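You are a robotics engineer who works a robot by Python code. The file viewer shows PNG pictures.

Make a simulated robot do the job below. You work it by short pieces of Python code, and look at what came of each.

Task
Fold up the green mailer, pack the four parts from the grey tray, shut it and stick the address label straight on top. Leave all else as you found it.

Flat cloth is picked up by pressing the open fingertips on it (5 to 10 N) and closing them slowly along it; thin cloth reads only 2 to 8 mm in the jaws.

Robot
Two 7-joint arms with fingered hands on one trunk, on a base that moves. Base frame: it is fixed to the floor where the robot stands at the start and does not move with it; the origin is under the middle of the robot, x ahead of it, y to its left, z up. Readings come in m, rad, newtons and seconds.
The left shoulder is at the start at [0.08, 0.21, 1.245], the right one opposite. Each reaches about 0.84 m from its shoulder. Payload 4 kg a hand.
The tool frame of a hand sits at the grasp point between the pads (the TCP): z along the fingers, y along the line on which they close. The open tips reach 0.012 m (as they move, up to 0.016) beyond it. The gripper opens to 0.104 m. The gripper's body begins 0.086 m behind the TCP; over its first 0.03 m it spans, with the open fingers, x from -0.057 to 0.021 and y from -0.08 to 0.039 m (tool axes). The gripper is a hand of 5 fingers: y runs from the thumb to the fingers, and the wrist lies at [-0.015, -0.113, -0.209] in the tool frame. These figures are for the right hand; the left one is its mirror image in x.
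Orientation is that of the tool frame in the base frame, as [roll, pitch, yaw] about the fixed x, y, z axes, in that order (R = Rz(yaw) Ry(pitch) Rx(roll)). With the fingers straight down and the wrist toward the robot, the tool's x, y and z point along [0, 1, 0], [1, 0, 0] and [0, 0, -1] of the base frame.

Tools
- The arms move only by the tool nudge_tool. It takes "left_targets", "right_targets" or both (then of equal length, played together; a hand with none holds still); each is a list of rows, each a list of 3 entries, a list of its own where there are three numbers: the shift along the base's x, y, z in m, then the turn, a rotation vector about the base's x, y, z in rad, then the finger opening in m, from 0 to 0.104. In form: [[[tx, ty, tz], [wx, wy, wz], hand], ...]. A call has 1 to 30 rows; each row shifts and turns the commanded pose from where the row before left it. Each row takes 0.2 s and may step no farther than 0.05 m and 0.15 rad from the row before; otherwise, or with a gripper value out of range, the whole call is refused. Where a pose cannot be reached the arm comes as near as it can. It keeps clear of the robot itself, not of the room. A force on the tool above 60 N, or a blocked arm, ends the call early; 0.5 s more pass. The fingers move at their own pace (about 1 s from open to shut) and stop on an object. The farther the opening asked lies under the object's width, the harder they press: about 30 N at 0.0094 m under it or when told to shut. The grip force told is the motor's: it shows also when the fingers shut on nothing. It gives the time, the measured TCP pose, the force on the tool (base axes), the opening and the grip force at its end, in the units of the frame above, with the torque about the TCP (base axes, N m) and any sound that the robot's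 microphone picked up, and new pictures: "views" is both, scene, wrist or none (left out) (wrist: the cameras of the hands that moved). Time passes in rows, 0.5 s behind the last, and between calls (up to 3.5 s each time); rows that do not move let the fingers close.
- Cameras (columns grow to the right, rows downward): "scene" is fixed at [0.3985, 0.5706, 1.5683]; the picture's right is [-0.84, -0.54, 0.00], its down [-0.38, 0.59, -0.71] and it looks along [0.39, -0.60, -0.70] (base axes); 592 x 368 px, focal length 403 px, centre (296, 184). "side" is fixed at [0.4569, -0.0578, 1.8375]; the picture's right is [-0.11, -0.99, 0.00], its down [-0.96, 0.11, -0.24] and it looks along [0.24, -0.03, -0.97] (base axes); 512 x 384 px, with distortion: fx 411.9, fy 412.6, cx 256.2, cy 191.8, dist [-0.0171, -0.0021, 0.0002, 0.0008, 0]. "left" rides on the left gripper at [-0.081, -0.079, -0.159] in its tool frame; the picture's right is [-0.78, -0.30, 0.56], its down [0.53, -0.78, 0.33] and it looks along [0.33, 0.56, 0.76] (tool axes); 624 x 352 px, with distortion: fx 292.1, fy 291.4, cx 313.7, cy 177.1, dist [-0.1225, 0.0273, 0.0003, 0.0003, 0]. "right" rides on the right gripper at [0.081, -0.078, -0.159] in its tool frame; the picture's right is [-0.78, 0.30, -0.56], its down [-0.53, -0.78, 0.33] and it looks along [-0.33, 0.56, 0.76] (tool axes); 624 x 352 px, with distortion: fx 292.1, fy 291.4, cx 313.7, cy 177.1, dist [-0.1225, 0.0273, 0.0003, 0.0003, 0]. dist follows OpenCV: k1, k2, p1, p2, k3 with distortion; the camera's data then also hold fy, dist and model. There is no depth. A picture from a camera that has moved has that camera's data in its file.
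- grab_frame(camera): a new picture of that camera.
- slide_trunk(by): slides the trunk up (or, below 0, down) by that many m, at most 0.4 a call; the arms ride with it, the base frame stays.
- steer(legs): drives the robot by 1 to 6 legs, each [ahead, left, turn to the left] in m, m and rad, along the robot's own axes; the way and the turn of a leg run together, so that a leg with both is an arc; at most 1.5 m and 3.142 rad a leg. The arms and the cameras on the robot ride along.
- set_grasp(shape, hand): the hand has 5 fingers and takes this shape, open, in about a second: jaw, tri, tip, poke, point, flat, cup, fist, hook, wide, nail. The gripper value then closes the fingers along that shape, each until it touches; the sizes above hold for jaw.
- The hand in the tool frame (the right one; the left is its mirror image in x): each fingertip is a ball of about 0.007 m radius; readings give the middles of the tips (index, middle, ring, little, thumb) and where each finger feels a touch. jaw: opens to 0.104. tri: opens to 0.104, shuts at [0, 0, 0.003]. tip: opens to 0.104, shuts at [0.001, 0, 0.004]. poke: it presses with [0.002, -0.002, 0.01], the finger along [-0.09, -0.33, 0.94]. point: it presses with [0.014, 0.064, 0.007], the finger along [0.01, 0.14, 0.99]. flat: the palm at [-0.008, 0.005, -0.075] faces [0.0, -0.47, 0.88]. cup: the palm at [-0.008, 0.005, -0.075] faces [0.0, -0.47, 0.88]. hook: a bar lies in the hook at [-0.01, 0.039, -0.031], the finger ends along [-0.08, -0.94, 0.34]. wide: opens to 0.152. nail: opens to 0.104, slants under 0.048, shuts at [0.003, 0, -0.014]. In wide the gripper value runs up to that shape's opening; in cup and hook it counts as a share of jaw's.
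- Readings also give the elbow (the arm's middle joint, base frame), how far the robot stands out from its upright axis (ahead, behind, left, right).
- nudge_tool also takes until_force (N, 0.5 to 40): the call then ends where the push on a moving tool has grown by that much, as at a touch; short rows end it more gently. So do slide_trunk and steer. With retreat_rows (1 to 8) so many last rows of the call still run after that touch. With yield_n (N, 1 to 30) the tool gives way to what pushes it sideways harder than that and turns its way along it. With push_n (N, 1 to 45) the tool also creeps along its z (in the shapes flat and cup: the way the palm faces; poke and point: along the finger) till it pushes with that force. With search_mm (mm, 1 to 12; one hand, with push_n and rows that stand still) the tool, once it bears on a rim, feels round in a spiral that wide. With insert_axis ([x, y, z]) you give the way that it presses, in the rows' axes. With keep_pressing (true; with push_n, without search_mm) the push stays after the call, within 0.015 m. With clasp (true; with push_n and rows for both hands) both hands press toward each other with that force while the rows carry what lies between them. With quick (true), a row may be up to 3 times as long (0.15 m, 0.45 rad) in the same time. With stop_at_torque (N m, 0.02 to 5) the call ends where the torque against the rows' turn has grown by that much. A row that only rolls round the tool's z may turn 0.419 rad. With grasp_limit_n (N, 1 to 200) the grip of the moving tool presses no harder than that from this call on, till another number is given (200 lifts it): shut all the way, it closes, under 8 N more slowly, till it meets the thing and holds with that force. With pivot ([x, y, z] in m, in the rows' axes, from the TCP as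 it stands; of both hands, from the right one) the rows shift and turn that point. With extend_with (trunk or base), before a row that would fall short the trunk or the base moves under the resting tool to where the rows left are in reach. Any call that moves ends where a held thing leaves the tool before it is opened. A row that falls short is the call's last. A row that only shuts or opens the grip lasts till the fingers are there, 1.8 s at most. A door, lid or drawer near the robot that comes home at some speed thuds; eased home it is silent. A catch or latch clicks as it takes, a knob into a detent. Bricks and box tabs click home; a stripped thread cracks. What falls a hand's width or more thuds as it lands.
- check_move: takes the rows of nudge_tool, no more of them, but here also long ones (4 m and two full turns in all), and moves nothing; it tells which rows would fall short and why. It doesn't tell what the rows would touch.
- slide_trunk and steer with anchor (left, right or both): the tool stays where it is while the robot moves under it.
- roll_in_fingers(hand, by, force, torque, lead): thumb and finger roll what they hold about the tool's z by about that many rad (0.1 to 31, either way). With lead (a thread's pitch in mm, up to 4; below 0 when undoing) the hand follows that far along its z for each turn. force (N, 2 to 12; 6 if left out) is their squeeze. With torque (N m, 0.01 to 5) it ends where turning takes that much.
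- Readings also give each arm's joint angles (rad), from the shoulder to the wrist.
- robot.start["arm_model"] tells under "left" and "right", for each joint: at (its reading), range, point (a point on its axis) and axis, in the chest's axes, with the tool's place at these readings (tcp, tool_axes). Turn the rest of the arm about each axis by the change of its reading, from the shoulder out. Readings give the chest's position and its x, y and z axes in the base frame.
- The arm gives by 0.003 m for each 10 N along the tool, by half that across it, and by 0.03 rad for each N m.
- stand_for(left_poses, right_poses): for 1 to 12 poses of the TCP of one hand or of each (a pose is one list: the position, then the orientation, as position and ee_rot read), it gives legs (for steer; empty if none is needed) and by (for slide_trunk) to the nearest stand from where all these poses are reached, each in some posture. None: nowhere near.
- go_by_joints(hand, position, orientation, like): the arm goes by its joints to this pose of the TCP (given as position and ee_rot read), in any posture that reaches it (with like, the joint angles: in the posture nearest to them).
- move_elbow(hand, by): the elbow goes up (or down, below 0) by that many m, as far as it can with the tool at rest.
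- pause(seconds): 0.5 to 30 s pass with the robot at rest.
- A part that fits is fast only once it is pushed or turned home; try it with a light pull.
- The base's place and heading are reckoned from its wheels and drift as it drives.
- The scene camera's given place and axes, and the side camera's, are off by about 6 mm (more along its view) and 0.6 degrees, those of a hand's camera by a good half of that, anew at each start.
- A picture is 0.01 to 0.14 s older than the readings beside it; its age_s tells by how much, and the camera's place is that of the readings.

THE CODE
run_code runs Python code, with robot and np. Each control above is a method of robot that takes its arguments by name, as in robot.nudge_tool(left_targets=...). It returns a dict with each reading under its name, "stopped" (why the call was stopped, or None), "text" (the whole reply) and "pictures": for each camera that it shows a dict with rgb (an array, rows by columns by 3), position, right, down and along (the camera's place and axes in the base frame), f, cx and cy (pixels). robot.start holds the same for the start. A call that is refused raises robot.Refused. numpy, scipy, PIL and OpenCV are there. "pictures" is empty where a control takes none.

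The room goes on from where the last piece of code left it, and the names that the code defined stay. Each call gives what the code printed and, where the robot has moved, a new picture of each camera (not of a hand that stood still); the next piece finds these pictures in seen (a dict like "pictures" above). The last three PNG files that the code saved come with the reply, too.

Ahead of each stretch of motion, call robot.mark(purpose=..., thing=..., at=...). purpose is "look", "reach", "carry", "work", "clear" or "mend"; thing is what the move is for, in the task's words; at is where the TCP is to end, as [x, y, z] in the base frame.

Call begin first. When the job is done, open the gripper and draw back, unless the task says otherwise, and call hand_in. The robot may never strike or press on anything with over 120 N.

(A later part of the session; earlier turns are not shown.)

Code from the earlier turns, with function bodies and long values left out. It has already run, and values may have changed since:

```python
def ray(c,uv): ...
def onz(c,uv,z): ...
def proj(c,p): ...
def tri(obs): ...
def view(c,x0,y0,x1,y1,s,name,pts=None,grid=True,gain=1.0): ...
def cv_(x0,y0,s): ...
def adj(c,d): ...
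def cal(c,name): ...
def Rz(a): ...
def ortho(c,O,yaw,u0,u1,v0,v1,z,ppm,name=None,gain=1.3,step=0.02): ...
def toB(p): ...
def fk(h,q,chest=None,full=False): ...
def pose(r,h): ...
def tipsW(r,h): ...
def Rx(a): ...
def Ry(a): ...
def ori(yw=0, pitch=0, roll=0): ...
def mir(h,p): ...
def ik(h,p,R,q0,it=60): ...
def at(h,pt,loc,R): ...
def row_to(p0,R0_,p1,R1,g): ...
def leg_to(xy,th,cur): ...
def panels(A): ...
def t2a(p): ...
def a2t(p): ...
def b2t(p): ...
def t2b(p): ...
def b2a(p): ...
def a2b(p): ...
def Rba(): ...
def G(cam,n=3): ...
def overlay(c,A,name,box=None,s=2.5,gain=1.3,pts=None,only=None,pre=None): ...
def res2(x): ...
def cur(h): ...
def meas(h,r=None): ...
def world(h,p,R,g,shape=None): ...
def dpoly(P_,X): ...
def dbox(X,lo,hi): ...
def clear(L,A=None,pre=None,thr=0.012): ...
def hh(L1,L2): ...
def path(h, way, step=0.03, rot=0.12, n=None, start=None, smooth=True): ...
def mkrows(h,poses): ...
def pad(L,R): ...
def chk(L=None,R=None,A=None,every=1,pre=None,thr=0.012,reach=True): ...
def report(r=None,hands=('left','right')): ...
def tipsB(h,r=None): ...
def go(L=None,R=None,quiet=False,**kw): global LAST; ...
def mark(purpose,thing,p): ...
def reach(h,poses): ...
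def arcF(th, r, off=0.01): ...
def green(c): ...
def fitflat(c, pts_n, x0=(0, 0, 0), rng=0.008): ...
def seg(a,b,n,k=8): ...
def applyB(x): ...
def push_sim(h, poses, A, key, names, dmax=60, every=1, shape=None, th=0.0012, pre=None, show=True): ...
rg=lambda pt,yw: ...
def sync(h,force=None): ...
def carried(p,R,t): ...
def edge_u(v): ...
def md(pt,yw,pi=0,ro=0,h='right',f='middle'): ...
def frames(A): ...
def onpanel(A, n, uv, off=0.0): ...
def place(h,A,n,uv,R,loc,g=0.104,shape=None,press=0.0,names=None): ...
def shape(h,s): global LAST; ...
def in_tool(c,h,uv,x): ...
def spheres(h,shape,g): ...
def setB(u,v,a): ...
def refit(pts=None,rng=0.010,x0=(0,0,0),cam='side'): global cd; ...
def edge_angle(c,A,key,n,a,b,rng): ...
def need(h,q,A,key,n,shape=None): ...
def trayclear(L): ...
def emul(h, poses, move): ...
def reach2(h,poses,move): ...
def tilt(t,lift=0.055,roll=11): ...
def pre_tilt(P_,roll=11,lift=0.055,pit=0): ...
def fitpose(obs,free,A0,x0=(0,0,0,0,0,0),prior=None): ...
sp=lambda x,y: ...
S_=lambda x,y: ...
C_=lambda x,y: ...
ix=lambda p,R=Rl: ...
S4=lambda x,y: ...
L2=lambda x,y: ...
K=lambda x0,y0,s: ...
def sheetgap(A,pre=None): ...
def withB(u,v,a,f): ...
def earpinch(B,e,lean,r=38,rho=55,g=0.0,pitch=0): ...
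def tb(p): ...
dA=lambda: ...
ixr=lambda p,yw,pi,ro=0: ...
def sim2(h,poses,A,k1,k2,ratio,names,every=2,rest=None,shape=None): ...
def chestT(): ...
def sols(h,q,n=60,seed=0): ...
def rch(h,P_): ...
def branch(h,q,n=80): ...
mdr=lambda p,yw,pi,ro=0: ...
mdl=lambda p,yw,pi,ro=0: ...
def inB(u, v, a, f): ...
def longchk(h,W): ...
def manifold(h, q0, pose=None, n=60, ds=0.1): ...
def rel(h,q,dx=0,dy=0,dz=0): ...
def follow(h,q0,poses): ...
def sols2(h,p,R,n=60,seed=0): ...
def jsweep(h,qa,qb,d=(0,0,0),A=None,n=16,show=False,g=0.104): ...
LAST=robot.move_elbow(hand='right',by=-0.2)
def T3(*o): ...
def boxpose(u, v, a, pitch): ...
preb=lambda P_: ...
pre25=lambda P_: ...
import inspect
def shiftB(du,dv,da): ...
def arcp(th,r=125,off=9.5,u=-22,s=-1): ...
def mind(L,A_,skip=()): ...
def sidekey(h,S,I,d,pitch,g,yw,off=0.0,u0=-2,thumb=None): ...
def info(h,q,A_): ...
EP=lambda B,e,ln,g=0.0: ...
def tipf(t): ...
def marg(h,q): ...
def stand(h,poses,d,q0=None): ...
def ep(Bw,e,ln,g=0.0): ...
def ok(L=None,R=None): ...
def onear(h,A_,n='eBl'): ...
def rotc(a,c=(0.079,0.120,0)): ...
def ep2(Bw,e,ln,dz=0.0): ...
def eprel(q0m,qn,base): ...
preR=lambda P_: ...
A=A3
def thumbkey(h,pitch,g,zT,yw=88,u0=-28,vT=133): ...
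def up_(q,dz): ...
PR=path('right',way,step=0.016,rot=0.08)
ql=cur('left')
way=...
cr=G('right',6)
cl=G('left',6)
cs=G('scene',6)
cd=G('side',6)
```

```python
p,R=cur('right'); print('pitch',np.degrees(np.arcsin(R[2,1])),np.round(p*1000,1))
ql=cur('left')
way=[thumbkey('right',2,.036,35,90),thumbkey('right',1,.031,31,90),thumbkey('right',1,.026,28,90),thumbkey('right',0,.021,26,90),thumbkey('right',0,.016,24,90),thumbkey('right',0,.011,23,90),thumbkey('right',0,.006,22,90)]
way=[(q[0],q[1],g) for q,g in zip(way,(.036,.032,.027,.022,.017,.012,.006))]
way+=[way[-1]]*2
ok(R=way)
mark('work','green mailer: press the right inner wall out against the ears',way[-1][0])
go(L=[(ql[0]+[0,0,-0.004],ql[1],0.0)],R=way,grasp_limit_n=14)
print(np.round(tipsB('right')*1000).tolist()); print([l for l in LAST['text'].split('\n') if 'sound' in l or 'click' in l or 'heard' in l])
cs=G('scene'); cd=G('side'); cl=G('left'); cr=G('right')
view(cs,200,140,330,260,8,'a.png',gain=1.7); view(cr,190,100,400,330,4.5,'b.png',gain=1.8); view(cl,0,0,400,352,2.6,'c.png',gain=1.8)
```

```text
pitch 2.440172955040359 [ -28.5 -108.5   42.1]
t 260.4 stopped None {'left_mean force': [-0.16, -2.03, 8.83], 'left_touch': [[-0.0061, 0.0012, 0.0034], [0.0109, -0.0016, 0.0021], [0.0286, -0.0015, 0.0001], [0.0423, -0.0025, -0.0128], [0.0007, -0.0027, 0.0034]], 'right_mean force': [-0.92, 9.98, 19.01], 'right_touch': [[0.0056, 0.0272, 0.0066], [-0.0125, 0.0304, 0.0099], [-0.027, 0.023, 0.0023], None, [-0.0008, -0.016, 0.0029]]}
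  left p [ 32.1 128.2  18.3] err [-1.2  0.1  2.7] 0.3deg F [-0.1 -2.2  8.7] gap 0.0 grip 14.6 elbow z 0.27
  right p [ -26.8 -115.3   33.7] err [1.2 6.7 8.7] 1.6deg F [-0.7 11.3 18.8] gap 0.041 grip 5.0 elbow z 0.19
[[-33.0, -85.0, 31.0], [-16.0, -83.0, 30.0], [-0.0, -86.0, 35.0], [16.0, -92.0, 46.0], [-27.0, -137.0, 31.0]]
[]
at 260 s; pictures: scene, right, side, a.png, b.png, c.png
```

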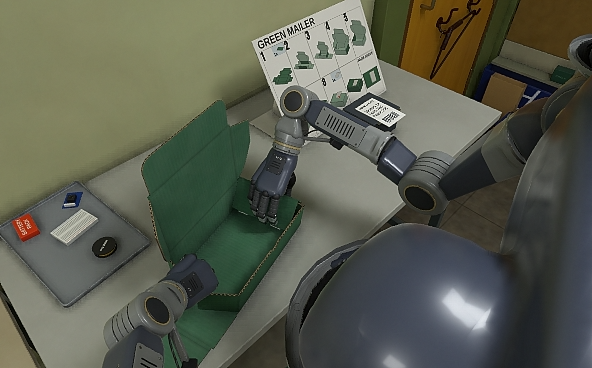

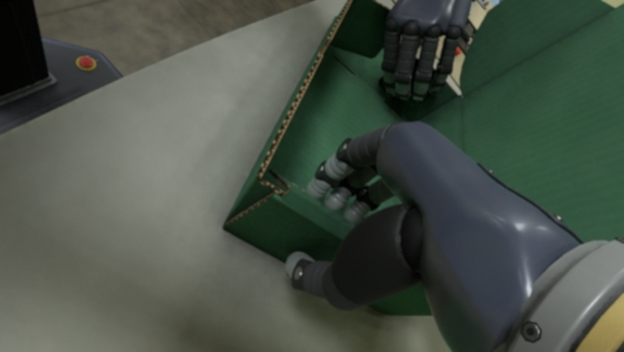

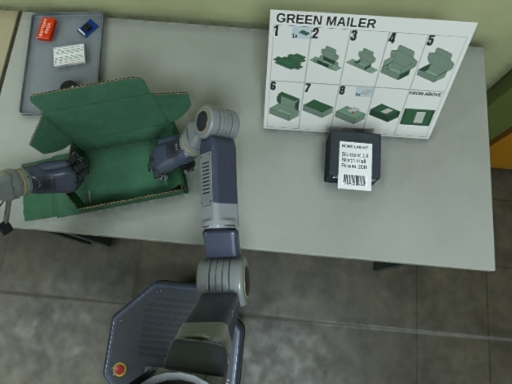

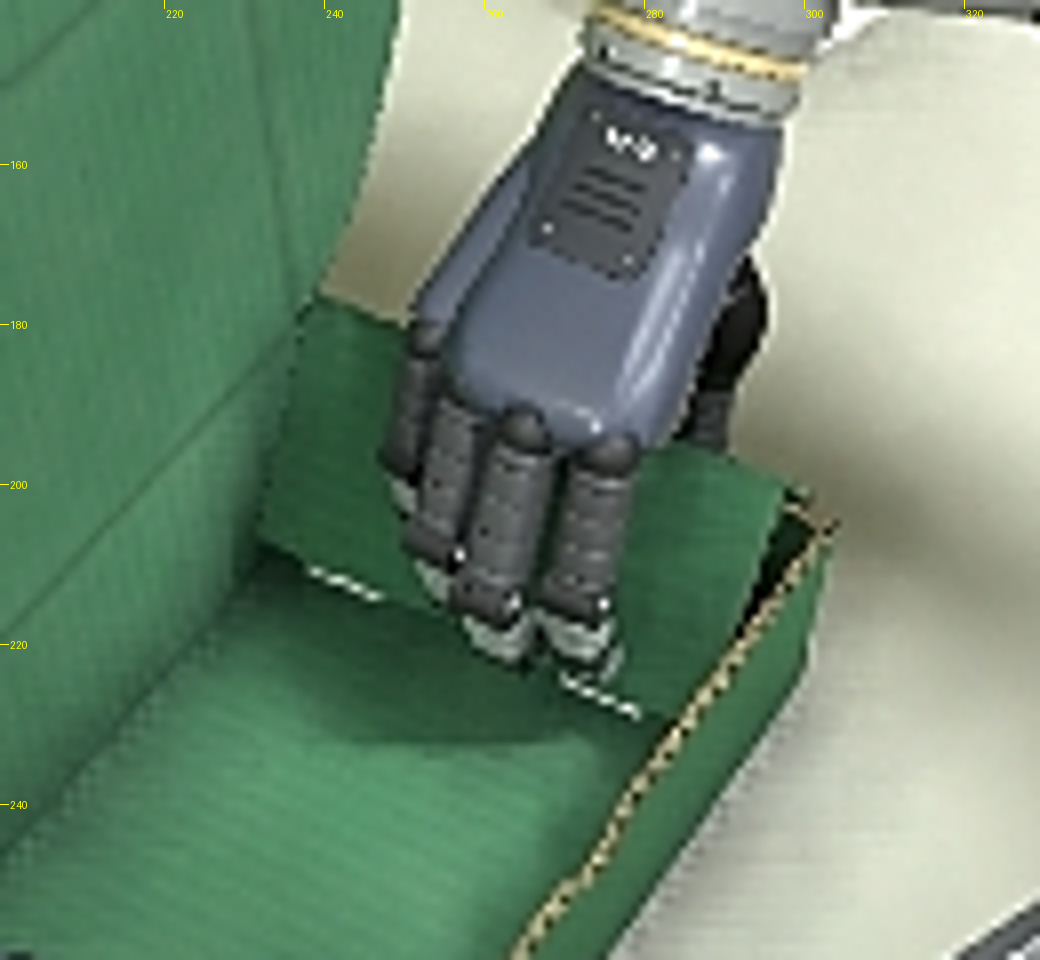

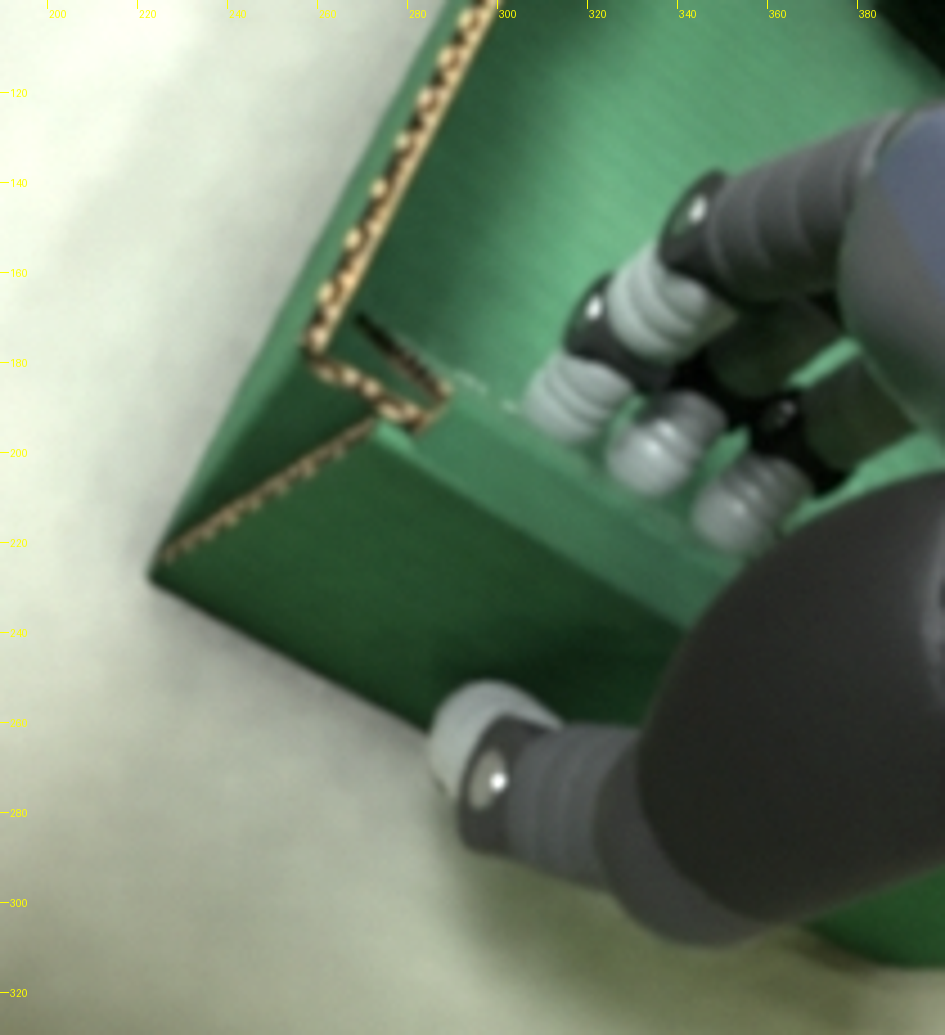

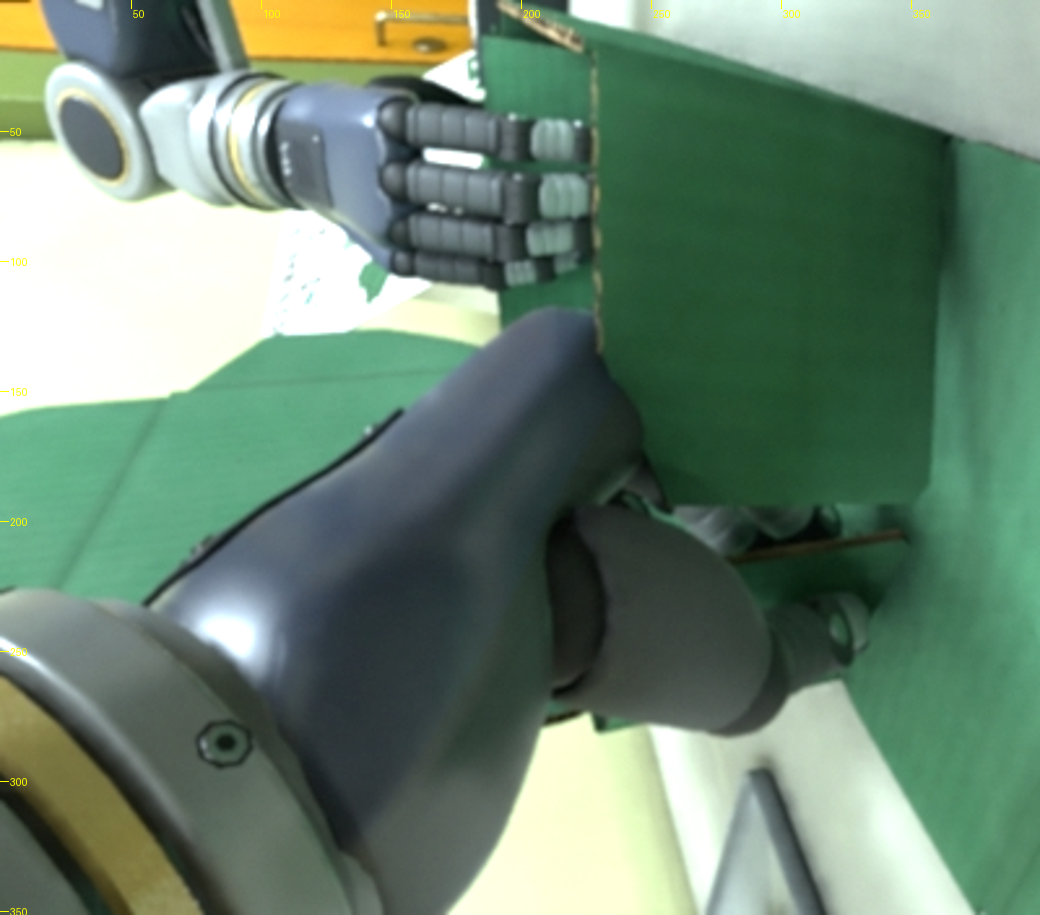

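```python
ks=K(200,140,8); kr=K(190,100,4.5)
for n,a,b in(('spine front',(786,488),(432,413)),('tab front end',(641,716),(455,372)),('front wall top',(833,528),(308,348)),('base corner',(808,674),(150,578))):
    print(n,np.round(T3((cs,ks(*a)),(cr,kr(*b)))*1000,1))
def onu(c,px,u):
    r=ray(c,px) if 'ray' in globals() else None
    o=t2b(c['position']); d=t2b(c['position']+r)-o; return o+d*(u/1000-o[0])/d[0]
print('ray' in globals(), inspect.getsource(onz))
for u in(-70,-66):
  for n,px in(('outer top',(376,423)),('spine0',(413,433)),('spine1',(448,397)),('tip',(358,313)),('base',(150,578))):
    du={'outer top':-4,'base':-4,'tip':1}.get(n,0)
    print(u,n,np.round(onu(cr,kr(*px),u+du)*1000,1))
print(np.round(np.array(LAST['right_fingertips'])*1000,1).tolist(),LAST['right_torque'])
```

```text
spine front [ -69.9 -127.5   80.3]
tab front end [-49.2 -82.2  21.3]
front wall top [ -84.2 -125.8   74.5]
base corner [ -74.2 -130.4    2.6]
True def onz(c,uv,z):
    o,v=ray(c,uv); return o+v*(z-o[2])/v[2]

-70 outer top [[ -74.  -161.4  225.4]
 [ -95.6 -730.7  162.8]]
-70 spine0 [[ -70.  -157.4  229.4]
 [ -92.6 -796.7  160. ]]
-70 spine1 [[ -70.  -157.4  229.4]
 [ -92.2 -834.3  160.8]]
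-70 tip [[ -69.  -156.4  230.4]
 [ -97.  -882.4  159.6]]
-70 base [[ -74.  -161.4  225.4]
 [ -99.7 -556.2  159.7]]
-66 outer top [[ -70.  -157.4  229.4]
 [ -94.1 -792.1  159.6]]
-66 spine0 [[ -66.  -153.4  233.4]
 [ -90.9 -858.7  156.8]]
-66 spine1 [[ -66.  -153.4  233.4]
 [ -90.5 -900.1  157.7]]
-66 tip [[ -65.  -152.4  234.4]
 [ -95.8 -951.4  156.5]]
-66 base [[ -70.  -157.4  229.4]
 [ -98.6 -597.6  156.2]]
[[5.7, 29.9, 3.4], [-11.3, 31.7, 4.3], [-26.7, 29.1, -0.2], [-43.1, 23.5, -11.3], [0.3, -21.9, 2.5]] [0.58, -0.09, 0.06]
at 260 s; pictures: none, as the robot has not moved
```

```python
cr=G('right',10)
view(cr,245,160,305,210,18,'a.png',gain=2.0)
P0=np.array([-0.070,-0.1275,0.079]); f0=proj(cr,b2t(P0[None]))[0]
J=np.array([proj(cr,b2t((P0+0.001*e)[None]))[0]-f0 for e in np.eye(3)]).T; print(f0,np.round(J,2))
for n,d in(('spine',(35,-36)),):
    s=np.linalg.solve(J[:,1:],np.array(d)/4.5); print(n,s,np.hypot(*s),np.degrees(np.arctan2(s[0],s[1])))
```

```text
[283.6535 191.8389] [[ 1.72  0.74  1.06]
 [ 1.12 -1.7  -0.66]]
spine [2.5394 5.5778] 6.128695280403398 24.478335222843537
at 260 s; pictures: a.png
```

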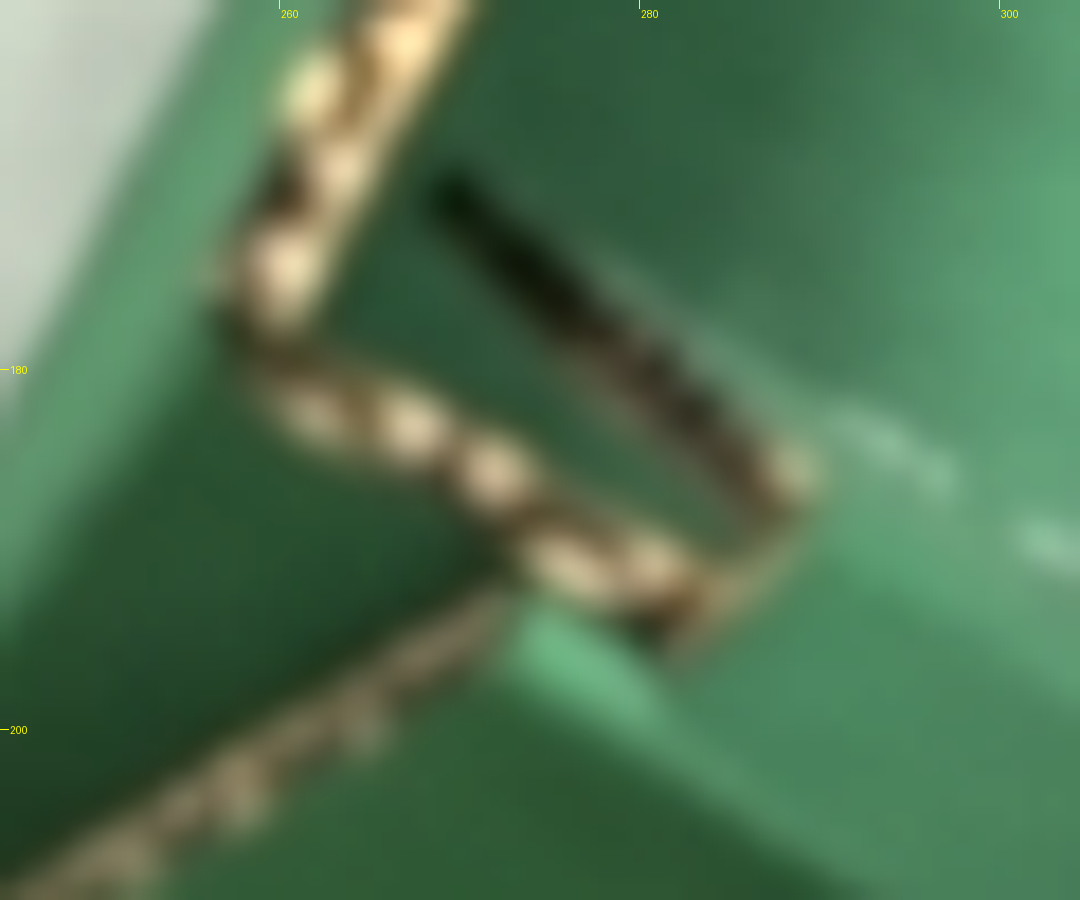

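```python
shiftB(3,-4,1.4); A.update(F=82,B=91,Ir=140,Sr=90)
print(np.round(tipsB('right')*1000).tolist()); Rm=meas('right')[1]; print('yaw',np.degrees(np.arctan2(Rm[1,1],Rm[0,1])))
def ringkey(pt,yw,g,pitch=0,roll=0):
    R=ori(yw,pitch,roll); return (np.array(pt)/1000-R@[-0.027,0.008+g/2,0.0],R,g)
def thumbof(q): return np.round((q[0]+q[1]@[0,-0.008-q[2]/2,0.003])*1000)
rp=np.array([-5,-77,42.])
KK=[(88,.046),(86,.058),(82,.072),(76,.086),(69,.098),(61,.104),(53,.104),(46,.104),(40,.100),(37,.092)]
way=[ringkey(rp+[0,(88-y)*0.04,0],y,g) for y,g in KK]
for q in way: print(np.round(q[0]*1000),thumbof(q),clear(world('right',*q),A,thr=0.012))
fin=[ringkey((-5,-75,42),37,.076),ringkey((-5,-84,35),33,.072),ringkey((-5,-92,30),30,.070),ringkey((-5,-98,27),27,.068)]
for q,I in zip(fin,(140,152,165,175)): print(np.round(q[0]*1000),thumbof(q),clear(world('right',*q),dict(A,F=92,Ir=I),thr=0.012),hh(world('right',*q),world('left',*cur('left'),0)))
print(rch('right',way+fin),stand('right',way[::3]+fin[-1:],(0,0,0))[0])
overlay(cs,A,'a.png',box=(140,120,340,340),s=4.5,gain=1.5); overlay(cr,A,'b.png',s=2,gain=1.6)
```

```text
box [ 21.3 110.9  -1. ] 17.3
[[-38.0, -81.0, 31.0], [-21.0, -79.0, 30.0], [-5.0, -82.0, 35.0], [11.0, -88.0, 46.0], [-33.0, -132.0, 31.0]]
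yaw 89.25679278953719
[ -33. -107.   42.] [ -34. -138.   39.] {'eFr': 'thumb 11', 'Sr': 'thumb 8', 'Pr': 'thumb 10', 'Ir': 'middle -1'}
[ -35. -112.   42.] [ -37. -149.   39.] {'Ir': 'middle -0'}
[ -38. -117.   42.] [ -44. -160.   39.] {'Ir': 'middle 1'}
[ -44. -119.   42.] [ -56. -169.   39.] {'Ir': 'ring 1'}
[ -51. -120.   42.] [ -71. -173.   39.] {'Ir': 'ring 2'}
[ -58. -115.   42.] [ -87. -168.   39.] {'Ir': 'ring 2'}
[ -63. -107.   42.] [ -99. -155.   39.] {'F': 'thumb 11', 'Sr': 'thumb 12', 'Ir': 'ring 2'}
[ -66. -100.   42.] [-108. -143.   39.] {'F': 'thumb 5', 'eFr': 'thumb 6', 'Sr': 'thumb 10', 'Ir': 'ring 2'}
[-67. -92.  42.] [-111. -129.   39.] {'F': 'thumb 3', 'eFr': 'thumb 3', 'Sr': 'thumb 12', 'Ir': 'ring 2'}
[-64. -86.  42.] [-108. -118.   39.] {'F': 'thumb 2', 'eFr': 'thumb 3', 'Ir': 'ring 2'}
[-58. -81.  42.] [ -95. -109.   39.] {'F': 'thumb 6', 'eFr': 'thumb 10', 'Sr': 'thumb 10', 'Pr': 'thumb 8', 'Ir': 'ring 2'} index-middle 128
[-57. -85.  35.] [ -94. -109.   32.] {'F': 'thumb 4', 'eFr': 'thumb 8', 'Sr': 'thumb 9', 'Pr': 'thumb 6', 'Ir': 'little -2'} index-middle 133
[-56. -90.  30.] [ -93. -112.   27.] {'F': 'thumb 0', 'eFr': 'thumb 6', 'eBr': 'little 5', 'Sr': 'little 5', 'Pr': 'little -1', 'Ir': 'little -4'} index-middle 139
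[-55. -93.  27.] [ -92. -112.   24.] {'F': 'thumb -2', 'eFr': 'little -0', 'eBr': 'little -2', 'Sr': 'little -2', 'Pr': 'little -6', 'Ir': 'little -7'} index-middle 143
every row is in reach [(np.float64(0.76), 6), (np.float64(0.93), 6), (np.float64(1.0), 6), (np.float64(0.94), 4), (np.float64(0.95), 4)]
at 260 s; pictures: scene, side, a.png, b.png
```

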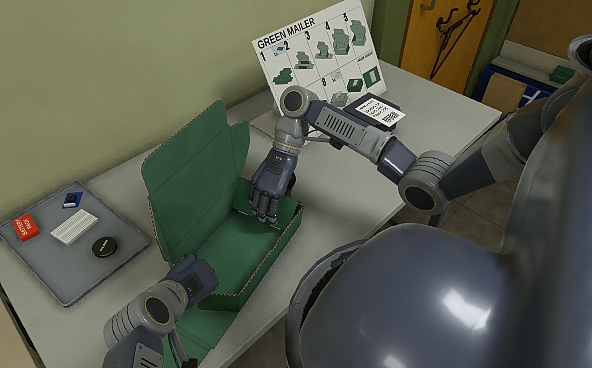

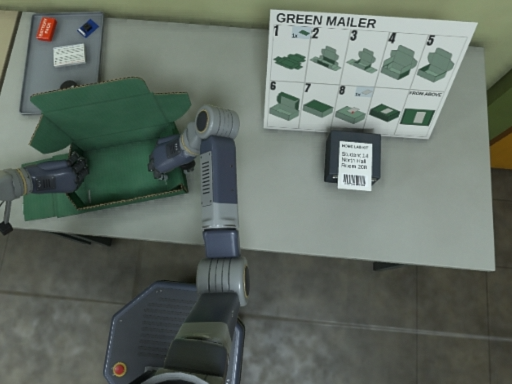

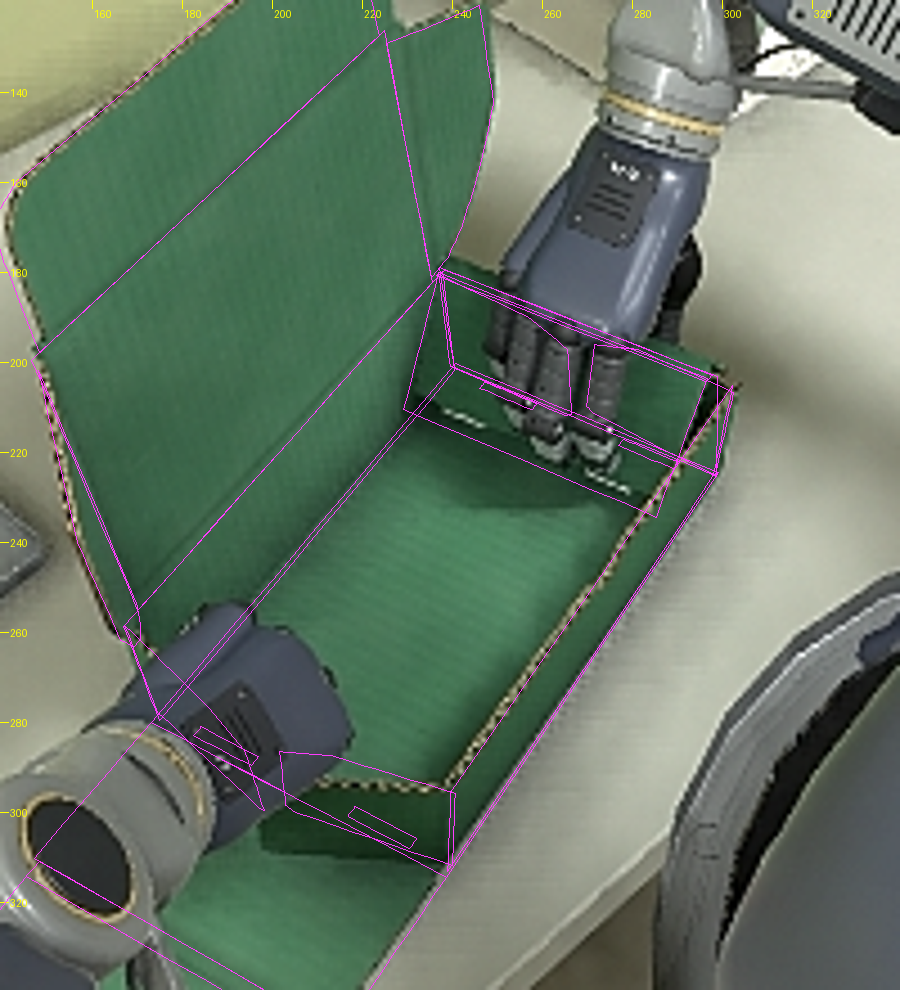

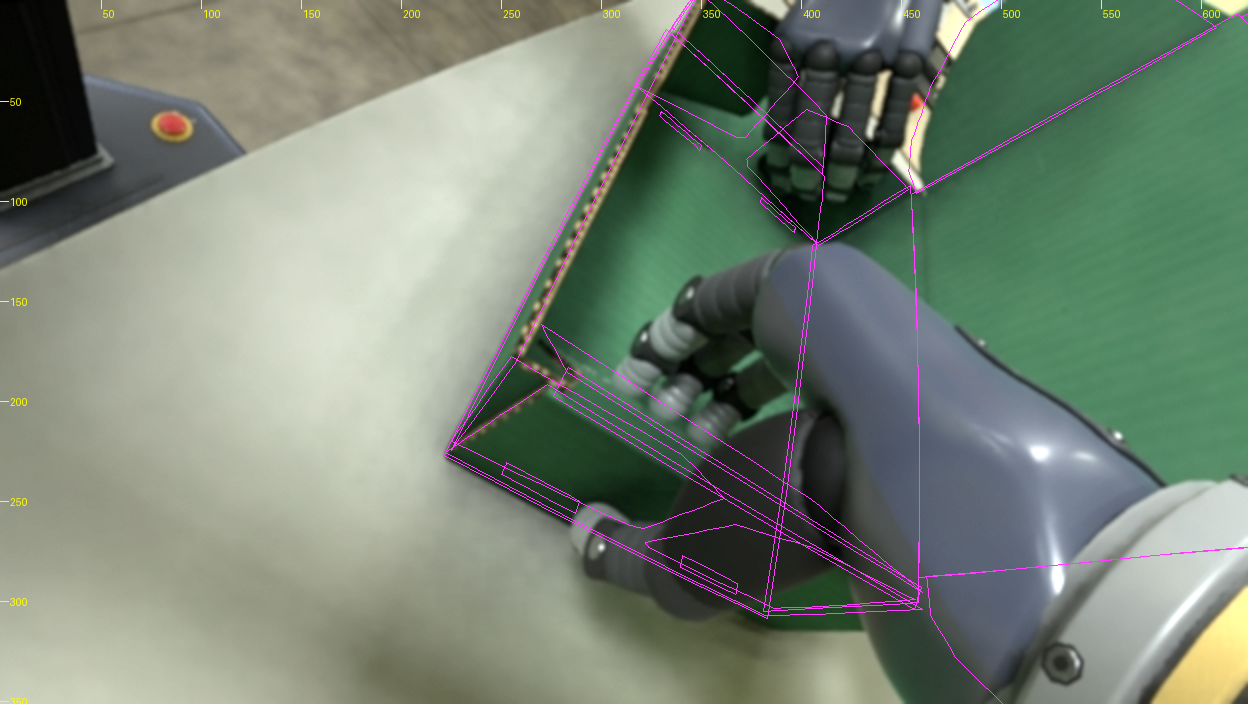

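```python
KK=[(88,.046,1,0),(86,.058,2,0),(82,.072,4,0),(76,.086,6,0),(69,.098,8,0),(61,.104,9,-1),(53,.104,9,-2),(46,.104,9,-3),(40,.104,9,-4),(35,.100,8,-6)]
way=[ringkey(rp+[-(88-y)*0.06,(88-y)*0.04,0],y,g,pi,ro) for y,g,pi,ro in KK]
for q in way: print(np.round(q[0]*1000),thumbof(q),clear(world('right',*q),A,thr=0.012))
fin=[ringkey((-8,-75,43),34,.084,6,-8),ringkey((-8,-75,43),35,.072,5,-9),ringkey((-8,-86,37),32,.068,4,-11),ringkey((-8,-95,33),29,.066,3,-12),ringkey((-8,-102,31),26,.064,2,-13)]
for q,I in zip(fin,(140,140,152,165,175)): print(np.round(q[0]*1000),thumbof(q),clear(world('right',*q),dict(A,F=92,Ir=I),thr=0.012),hh(world('right',*q),world('left',*cur('left'),0)))
print(rch('right',way+fin))
```

```text
[ -33. -107.   41.] [ -34. -138.   38.] {'eFr': 'thumb 11', 'Sr': 'thumb 8', 'Pr': 'thumb 10', 'Ir': 'middle -1'}
[ -35. -112.   41.] [ -37. -149.   36.] {'Ir': 'middle -0'}
[ -38. -116.   39.] [ -44. -160.   33.] {'Ir': 'middle 1'}
[ -44. -119.   37.] [ -56. -168.   28.] {'Ir': 'ring 1'}
[ -52. -119.   34.] [ -72. -172.   23.] {'Pr': 'little 11', 'Ir': 'ring 1'}
[ -59. -115.   32.] [ -87. -166.   20.] {'Sr': 'thumb 11', 'Pr': 'little 8', 'Ir': 'ring 2'}
[ -64. -107.   32.] [-100. -154.   19.] {'F': 'thumb 4', 'eFr': 'thumb 7', 'Sr': 'thumb 6', 'Pr': 'thumb 8', 'Ir': 'ring 2'}
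[-68. -99.  31.] [-109. -141.   19.] {'F': 'thumb 1', 'eFr': 'thumb 2', 'Sr': 'thumb 7', 'Pr': 'thumb 9', 'Ir': 'ring 2'}
[-70. -92.  31.] [-115. -130.   18.] {'table': 'thumb 12', 'F': 'thumb 4', 'eFr': 'thumb 5', 'Pr': 'little 11', 'Ir': 'ring 2'}
[-70. -86.  31.] [-117. -119.   20.] {'F': 'thumb 6', 'Ir': 'ring 3'}
[-64. -80.  34.] [-105. -108.   26.] {'Ir': 'ring 3'} index-middle 128
[-59. -78.  35.] [ -94. -103.   28.] {'F': 'thumb 9', 'Ir': 'ring 3'} index-middle 125
[-57. -86.  29.] [ -92. -108.   23.] {'F': 'thumb 4', 'eFr': 'thumb 9', 'Sr': 'thumb 10', 'Pr': 'little 11', 'Ir': 'little 0'} index-middle 131
[-56. -92.  25.] [ -92. -112.   20.] {'F': 'thumb 2', 'eFr': 'little 5', 'eBr': 'little 7', 'Sr': 'thumb 7', 'Pr': 'little 4', 'Ir': 'little -3'} index-middle 137
[-55. -96.  24.] [ -91. -114.   19.] {'F': 'thumb -1', 'eFr': 'little -2', 'eBr': 'little 2', 'Sr': 'little 1', 'Pr': 'little -2', 'Ir': 'little -6'} index-middle 141
every row is in reach
at 260 s; pictures: scene, side
```

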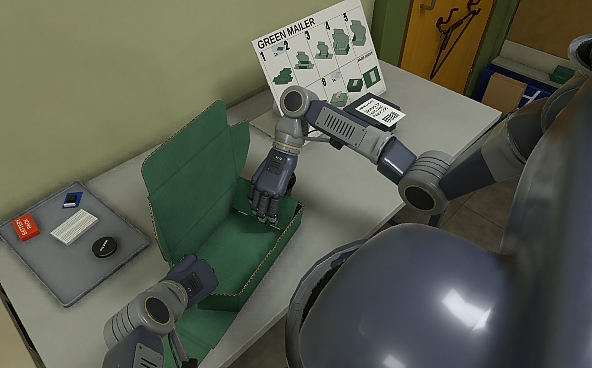

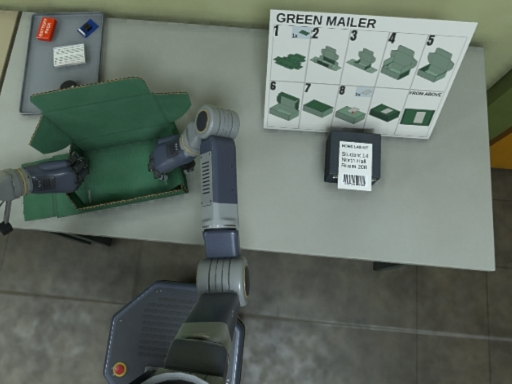

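```python
KK=[(88,.046,0,0),(86,.058,-1,0),(82,.072,-2,0),(76,.086,-3,0),(69,.098,-5,0),(61,.104,-6,-1),(53,.104,-7,-2),(46,.104,-7,-3),(40,.104,-7,-4),(35,.100,-6,-6)]
way=[ringkey(rp+[-(88-y)*0.08,(88-y)*0.05,(88-y)*0.04],y,g,pi,ro) for y,g,pi,ro in KK]
for q in way: print(np.round(q[0]*1000),thumbof(q),clear(world('right',*q),A,thr=0.014))
fin=[ringkey((-9,-74,44),34,.084,-4,-8),ringkey((-9,-74,44),35,.068,-3,-9),ringkey((-9,-86,36),32,.064,-3,-11),ringkey((-9,-95,31),29,.064,-3,-13),ringkey((-9,-102,29),26,.064,-3,-15)]
for q,I in zip(fin,(140,140,152,165,175)): print(np.round(q[0]*1000),thumbof(q),clear(world('right',*q),dict(A,F=92,Ir=I),thr=0.012))
print(rch('right',way+fin))
```

```text
[ -33. -107.   42.] [ -34. -138.   39.] {'eFr': 'thumb 11', 'Sr': 'thumb 8', 'Pr': 'thumb 10', 'Ir': 'middle -1'}
[ -35. -112.   43.] [ -37. -149.   40.] {'Ir': 'middle -0'}
[ -38. -116.   44.] [ -44. -160.   42.] {'Ir': 'middle 1'}
[ -44. -119.   45.] [ -57. -169.   45.] {'Ir': 'ring 2'}
[ -52. -119.   48.] [ -73. -173.   50.] {'Ir': 'ring 2'}
[ -60. -115.   49.] [ -89. -167.   52.] {'Ir': 'ring 3'}
[ -65. -107.   50.] [-101. -155.   54.] {'F': 'thumb 13', 'Ir': 'ring 3'}
[-69. -99.  50.] [-111. -142.   54.] {'F': 'thumb 10', 'eFr': 'thumb 11', 'Ir': 'ring 4'}
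[-72. -92.  49.] [-118. -131.   54.] {'F': 'thumb 12', 'eFr': 'thumb 12', 'Ir': 'ring 4'}
[-72. -86.  47.] [-119. -119.   50.] {'F': 'thumb 13', 'Ir': 'ring 4'}
[-66. -80.  44.] [-107. -108.   44.] {'Ir': 'ring 5'}
[-59. -76.  42.] [ -93. -101.   41.] {'F': 'thumb 8', 'Ir': 'ring 5'}
[-57. -85.  33.] [ -91. -107.   32.] {'F': 'thumb 5', 'eFr': 'thumb 9', 'Sr': 'thumb 10', 'Ir': 'ring 1'}
[-57. -92.  27.] [ -92. -112.   26.] {'F': 'thumb 1', 'eFr': 'little 6', 'eBr': 'little 7', 'Sr': 'thumb 7', 'Pr': 'little 7', 'Ir': 'little -3'}
[-57. -96.  24.] [ -92. -115.   23.] {'table': 'index 12', 'base': 'index 10', 'F': 'thumb -1', 'eFr': 'little -1', 'eBr': 'little 3', 'Sr': 'little 2', 'Pr': 'little 1', 'Ir': 'little -5'}
every row is in reach
at 260 s; pictures: scene, side
```

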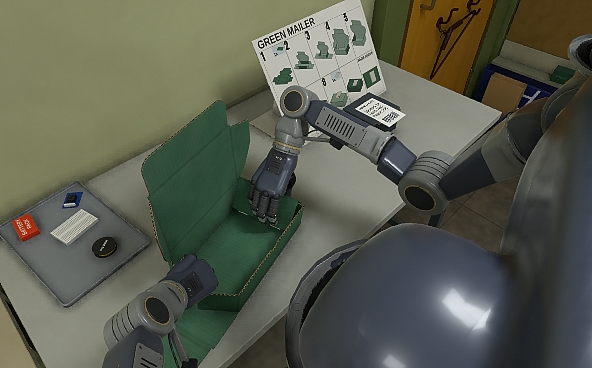

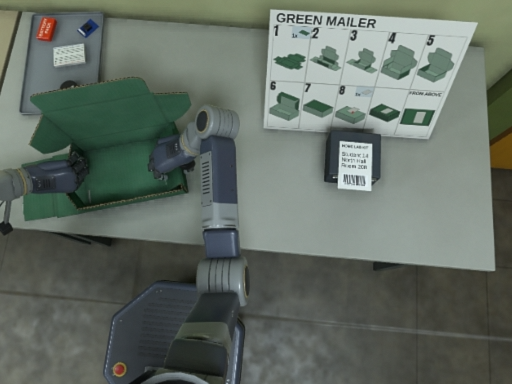

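```python
p,R=cur('right'); ql=cur('left')
PR=[((p+way[0][0])/2+[0,0,0.001],way[0][1],0.042)]+way+[fin[0]]
ok(R=PR)
mark('mend','green mailer: thumb round to the front wall, whose ear blocks the fold',PR[-1][0])
go(L=[(ql[0]+[0,0,-0.002],ql[1],0.0)],R=PR,grasp_limit_n=200)
print(np.round(tipsB('right')*1000).tolist())
cs=G('scene'); cd=G('side'); cl=G('left'); cr=G('right')
A.update(Ir=134)
overlay(cs,A,'a.png',box=(200,140,330,260),s=8,gain=1.6); overlay(cd,A,'b.png',box=(0,60,260,230),s=4.6,gain=1.4);overlay(cr,A,'c.png',s=2,gain=1.6)
```

```text
t 263.4 stopped None {'left_touch': [[-0.0076, 0.0008, 0.0028], [0.0107, -0.0007, 0.0027], [0.0276, -0.0019, 0.0003], [0.042, -0.0036, -0.0127], [0.0001, -0.003, 0.003]], 'right_touch': [None, None, [-0.0303, 0.054, 0.0065], None, None]}
  left p [ 32.  129.6  19.2] err [-1.5 -1.7  5.6] 0.3deg F [-2.5 -0.8 13.4] gap 0.0 grip 30.0 elbow z 0.27
  right p [-65.8 -79.5  42.7] err [-0.3  0.4 -1.1] 0.2deg F [1.1 1.4 1. ] gap 0.0851 grip 0.0 elbow z 0.14
[[-29.0, -49.0, 34.0], [-18.0, -61.0, 37.0], [-9.0, -73.0, 44.0], [-3.0, -84.0, 59.0], [-105.0, -106.0, 42.0]]
at 263 s; pictures: scene, right, side, a.png, b.png, c.png
```

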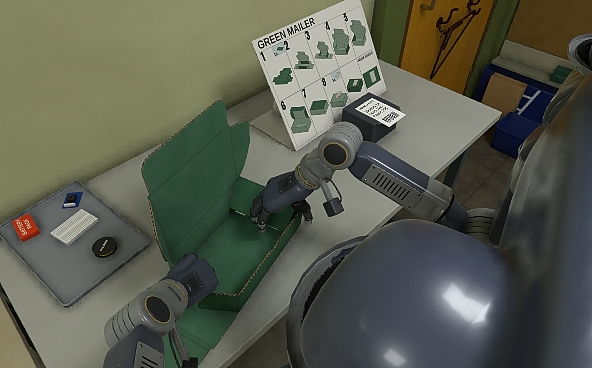

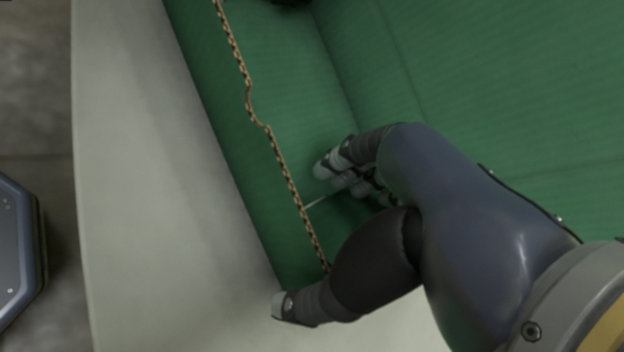

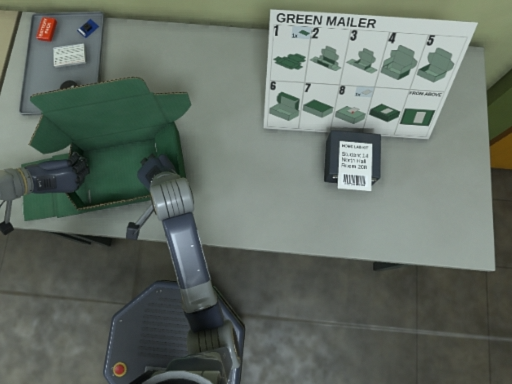

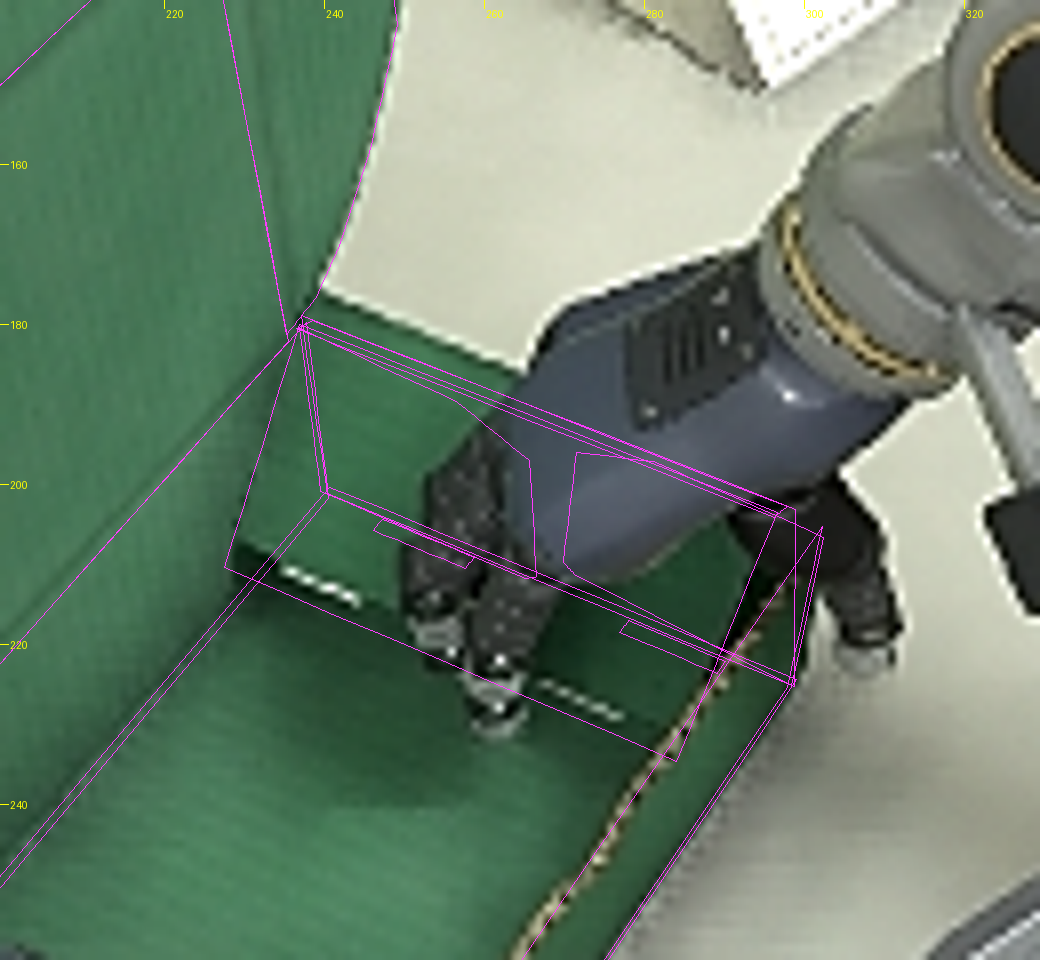

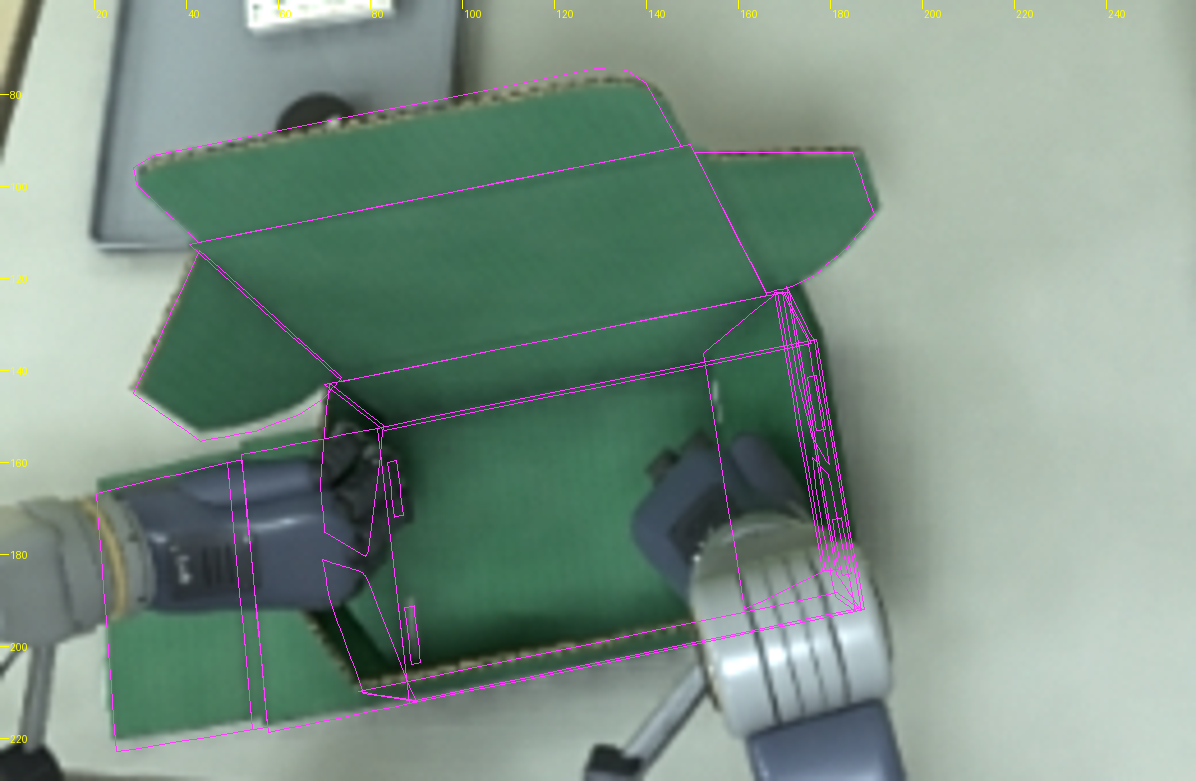

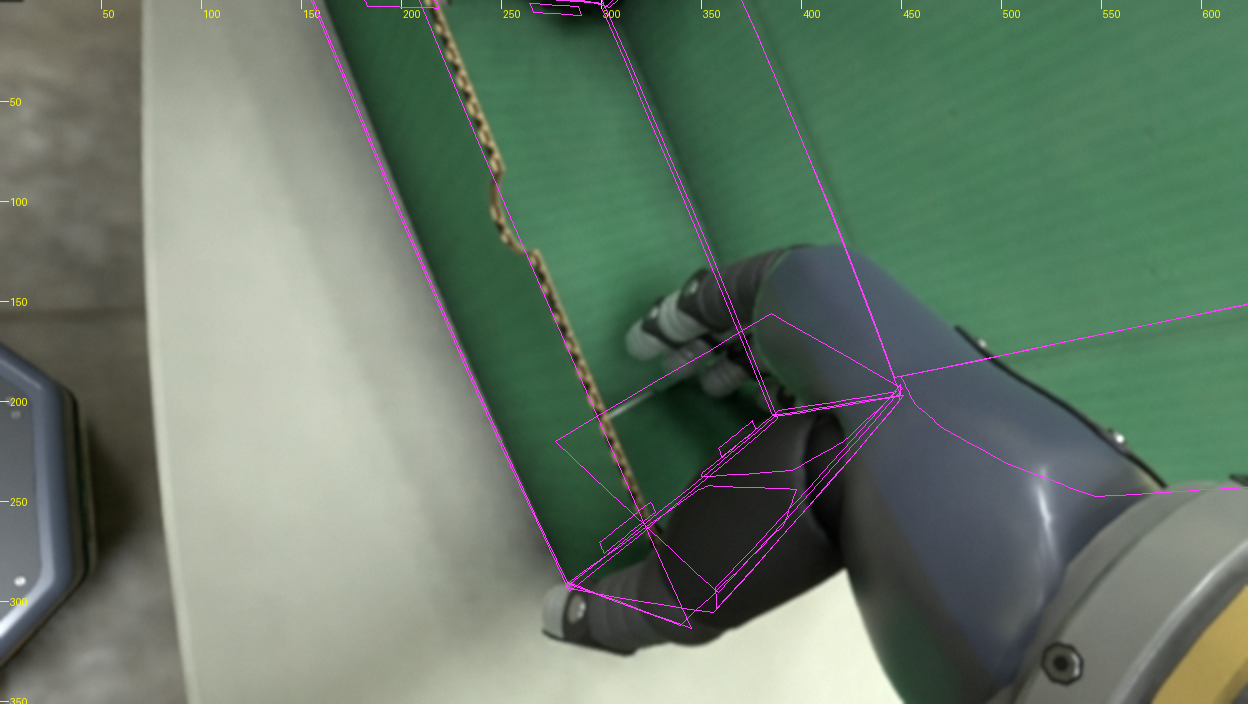

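```python
fin=[ringkey((-9,-74,44),35,.072,-3,-9),ringkey((-9,-74,44),35,.060,-3,-9),ringkey((-9,-74,44),35,.060,-3,-9),ringkey((-8.5,-80,39),33,.060,-3,-10),ringkey((-8,-86,35),31,.060,-3,-11),ringkey((-7.5,-91,32),29,.060,-3,-13),ringkey((-7,-96,30),27,.060,-3,-14),ringkey((-7,-99,29),26,.060,-3,-15)]
for q in fin: print(thumbof(q),end=' ')
ok(R=fin)
mark('work','green mailer: front wall upright, right inner wall down over its ear',fin[-1][0])
go(R=fin+[fin[-1]]*2)
print(np.round(tipsB('right')*1000).tolist()); print([l for l in LAST['text'].split('\n') if 'sound' in l or 'click' in l or 'heard' in l])
cs=G('scene'); cd=G('side'); cl=G('left'); cr=G('right')
A.update(Ir=170,F=91)
view(cs,200,140,330,260,8,'a.png',gain=1.7); overlay(cd,A,'b.png',box=(0,60,260,230),s=4.6,gain=1.4);overlay(cr,A,'c.png',s=2,gain=1.6)
```

```text
[ -96. -103.   41.] [-87. -96.  41.] [-87. -96.  41.] [ -87. -100.   35.] [ -87. -103.   31.] [ -87. -106.   27.] [ -87. -108.   25.] [ -87. -110.   23.] t 265.3 stopped stopped in row 8 (right hand): the held thing left the tool; the commanded pose is now the measured one {'left_touch': [[-0.0068, 0.0011, 0.0029], [0.0131, -0.0022, 0.0022], [0.0276, -0.003, 0.0004], [0.0415, -0.0048, -0.0142], [-0.0001, -0.0023, 0.0029]], 'right_touch': [None, None, [-0.031, 0.0371, 0.0088], None, None]}
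  left p [ 34.  130.   19.2] err [ 0.5 -1.2  5.6] 0.3deg F [-0.4 -0.3  3.1] gap 0.0 grip 30.3 elbow z 0.27
  right p [-53.3 -84.7  27.8] err [0. 0. 0.] 0.0deg F [-0.2  0.8  0.7] gap 0.0557 grip 0.1 elbow z 0.14
[[-24.0, -62.0, 21.0], [-15.0, -77.0, 24.0], [-8.0, -89.0, 32.0], [3.0, -96.0, 47.0], [-84.0, -104.0, 26.0]]
[]
at 266 s; pictures: scene, right, side, a.png, b.png, c.png
```

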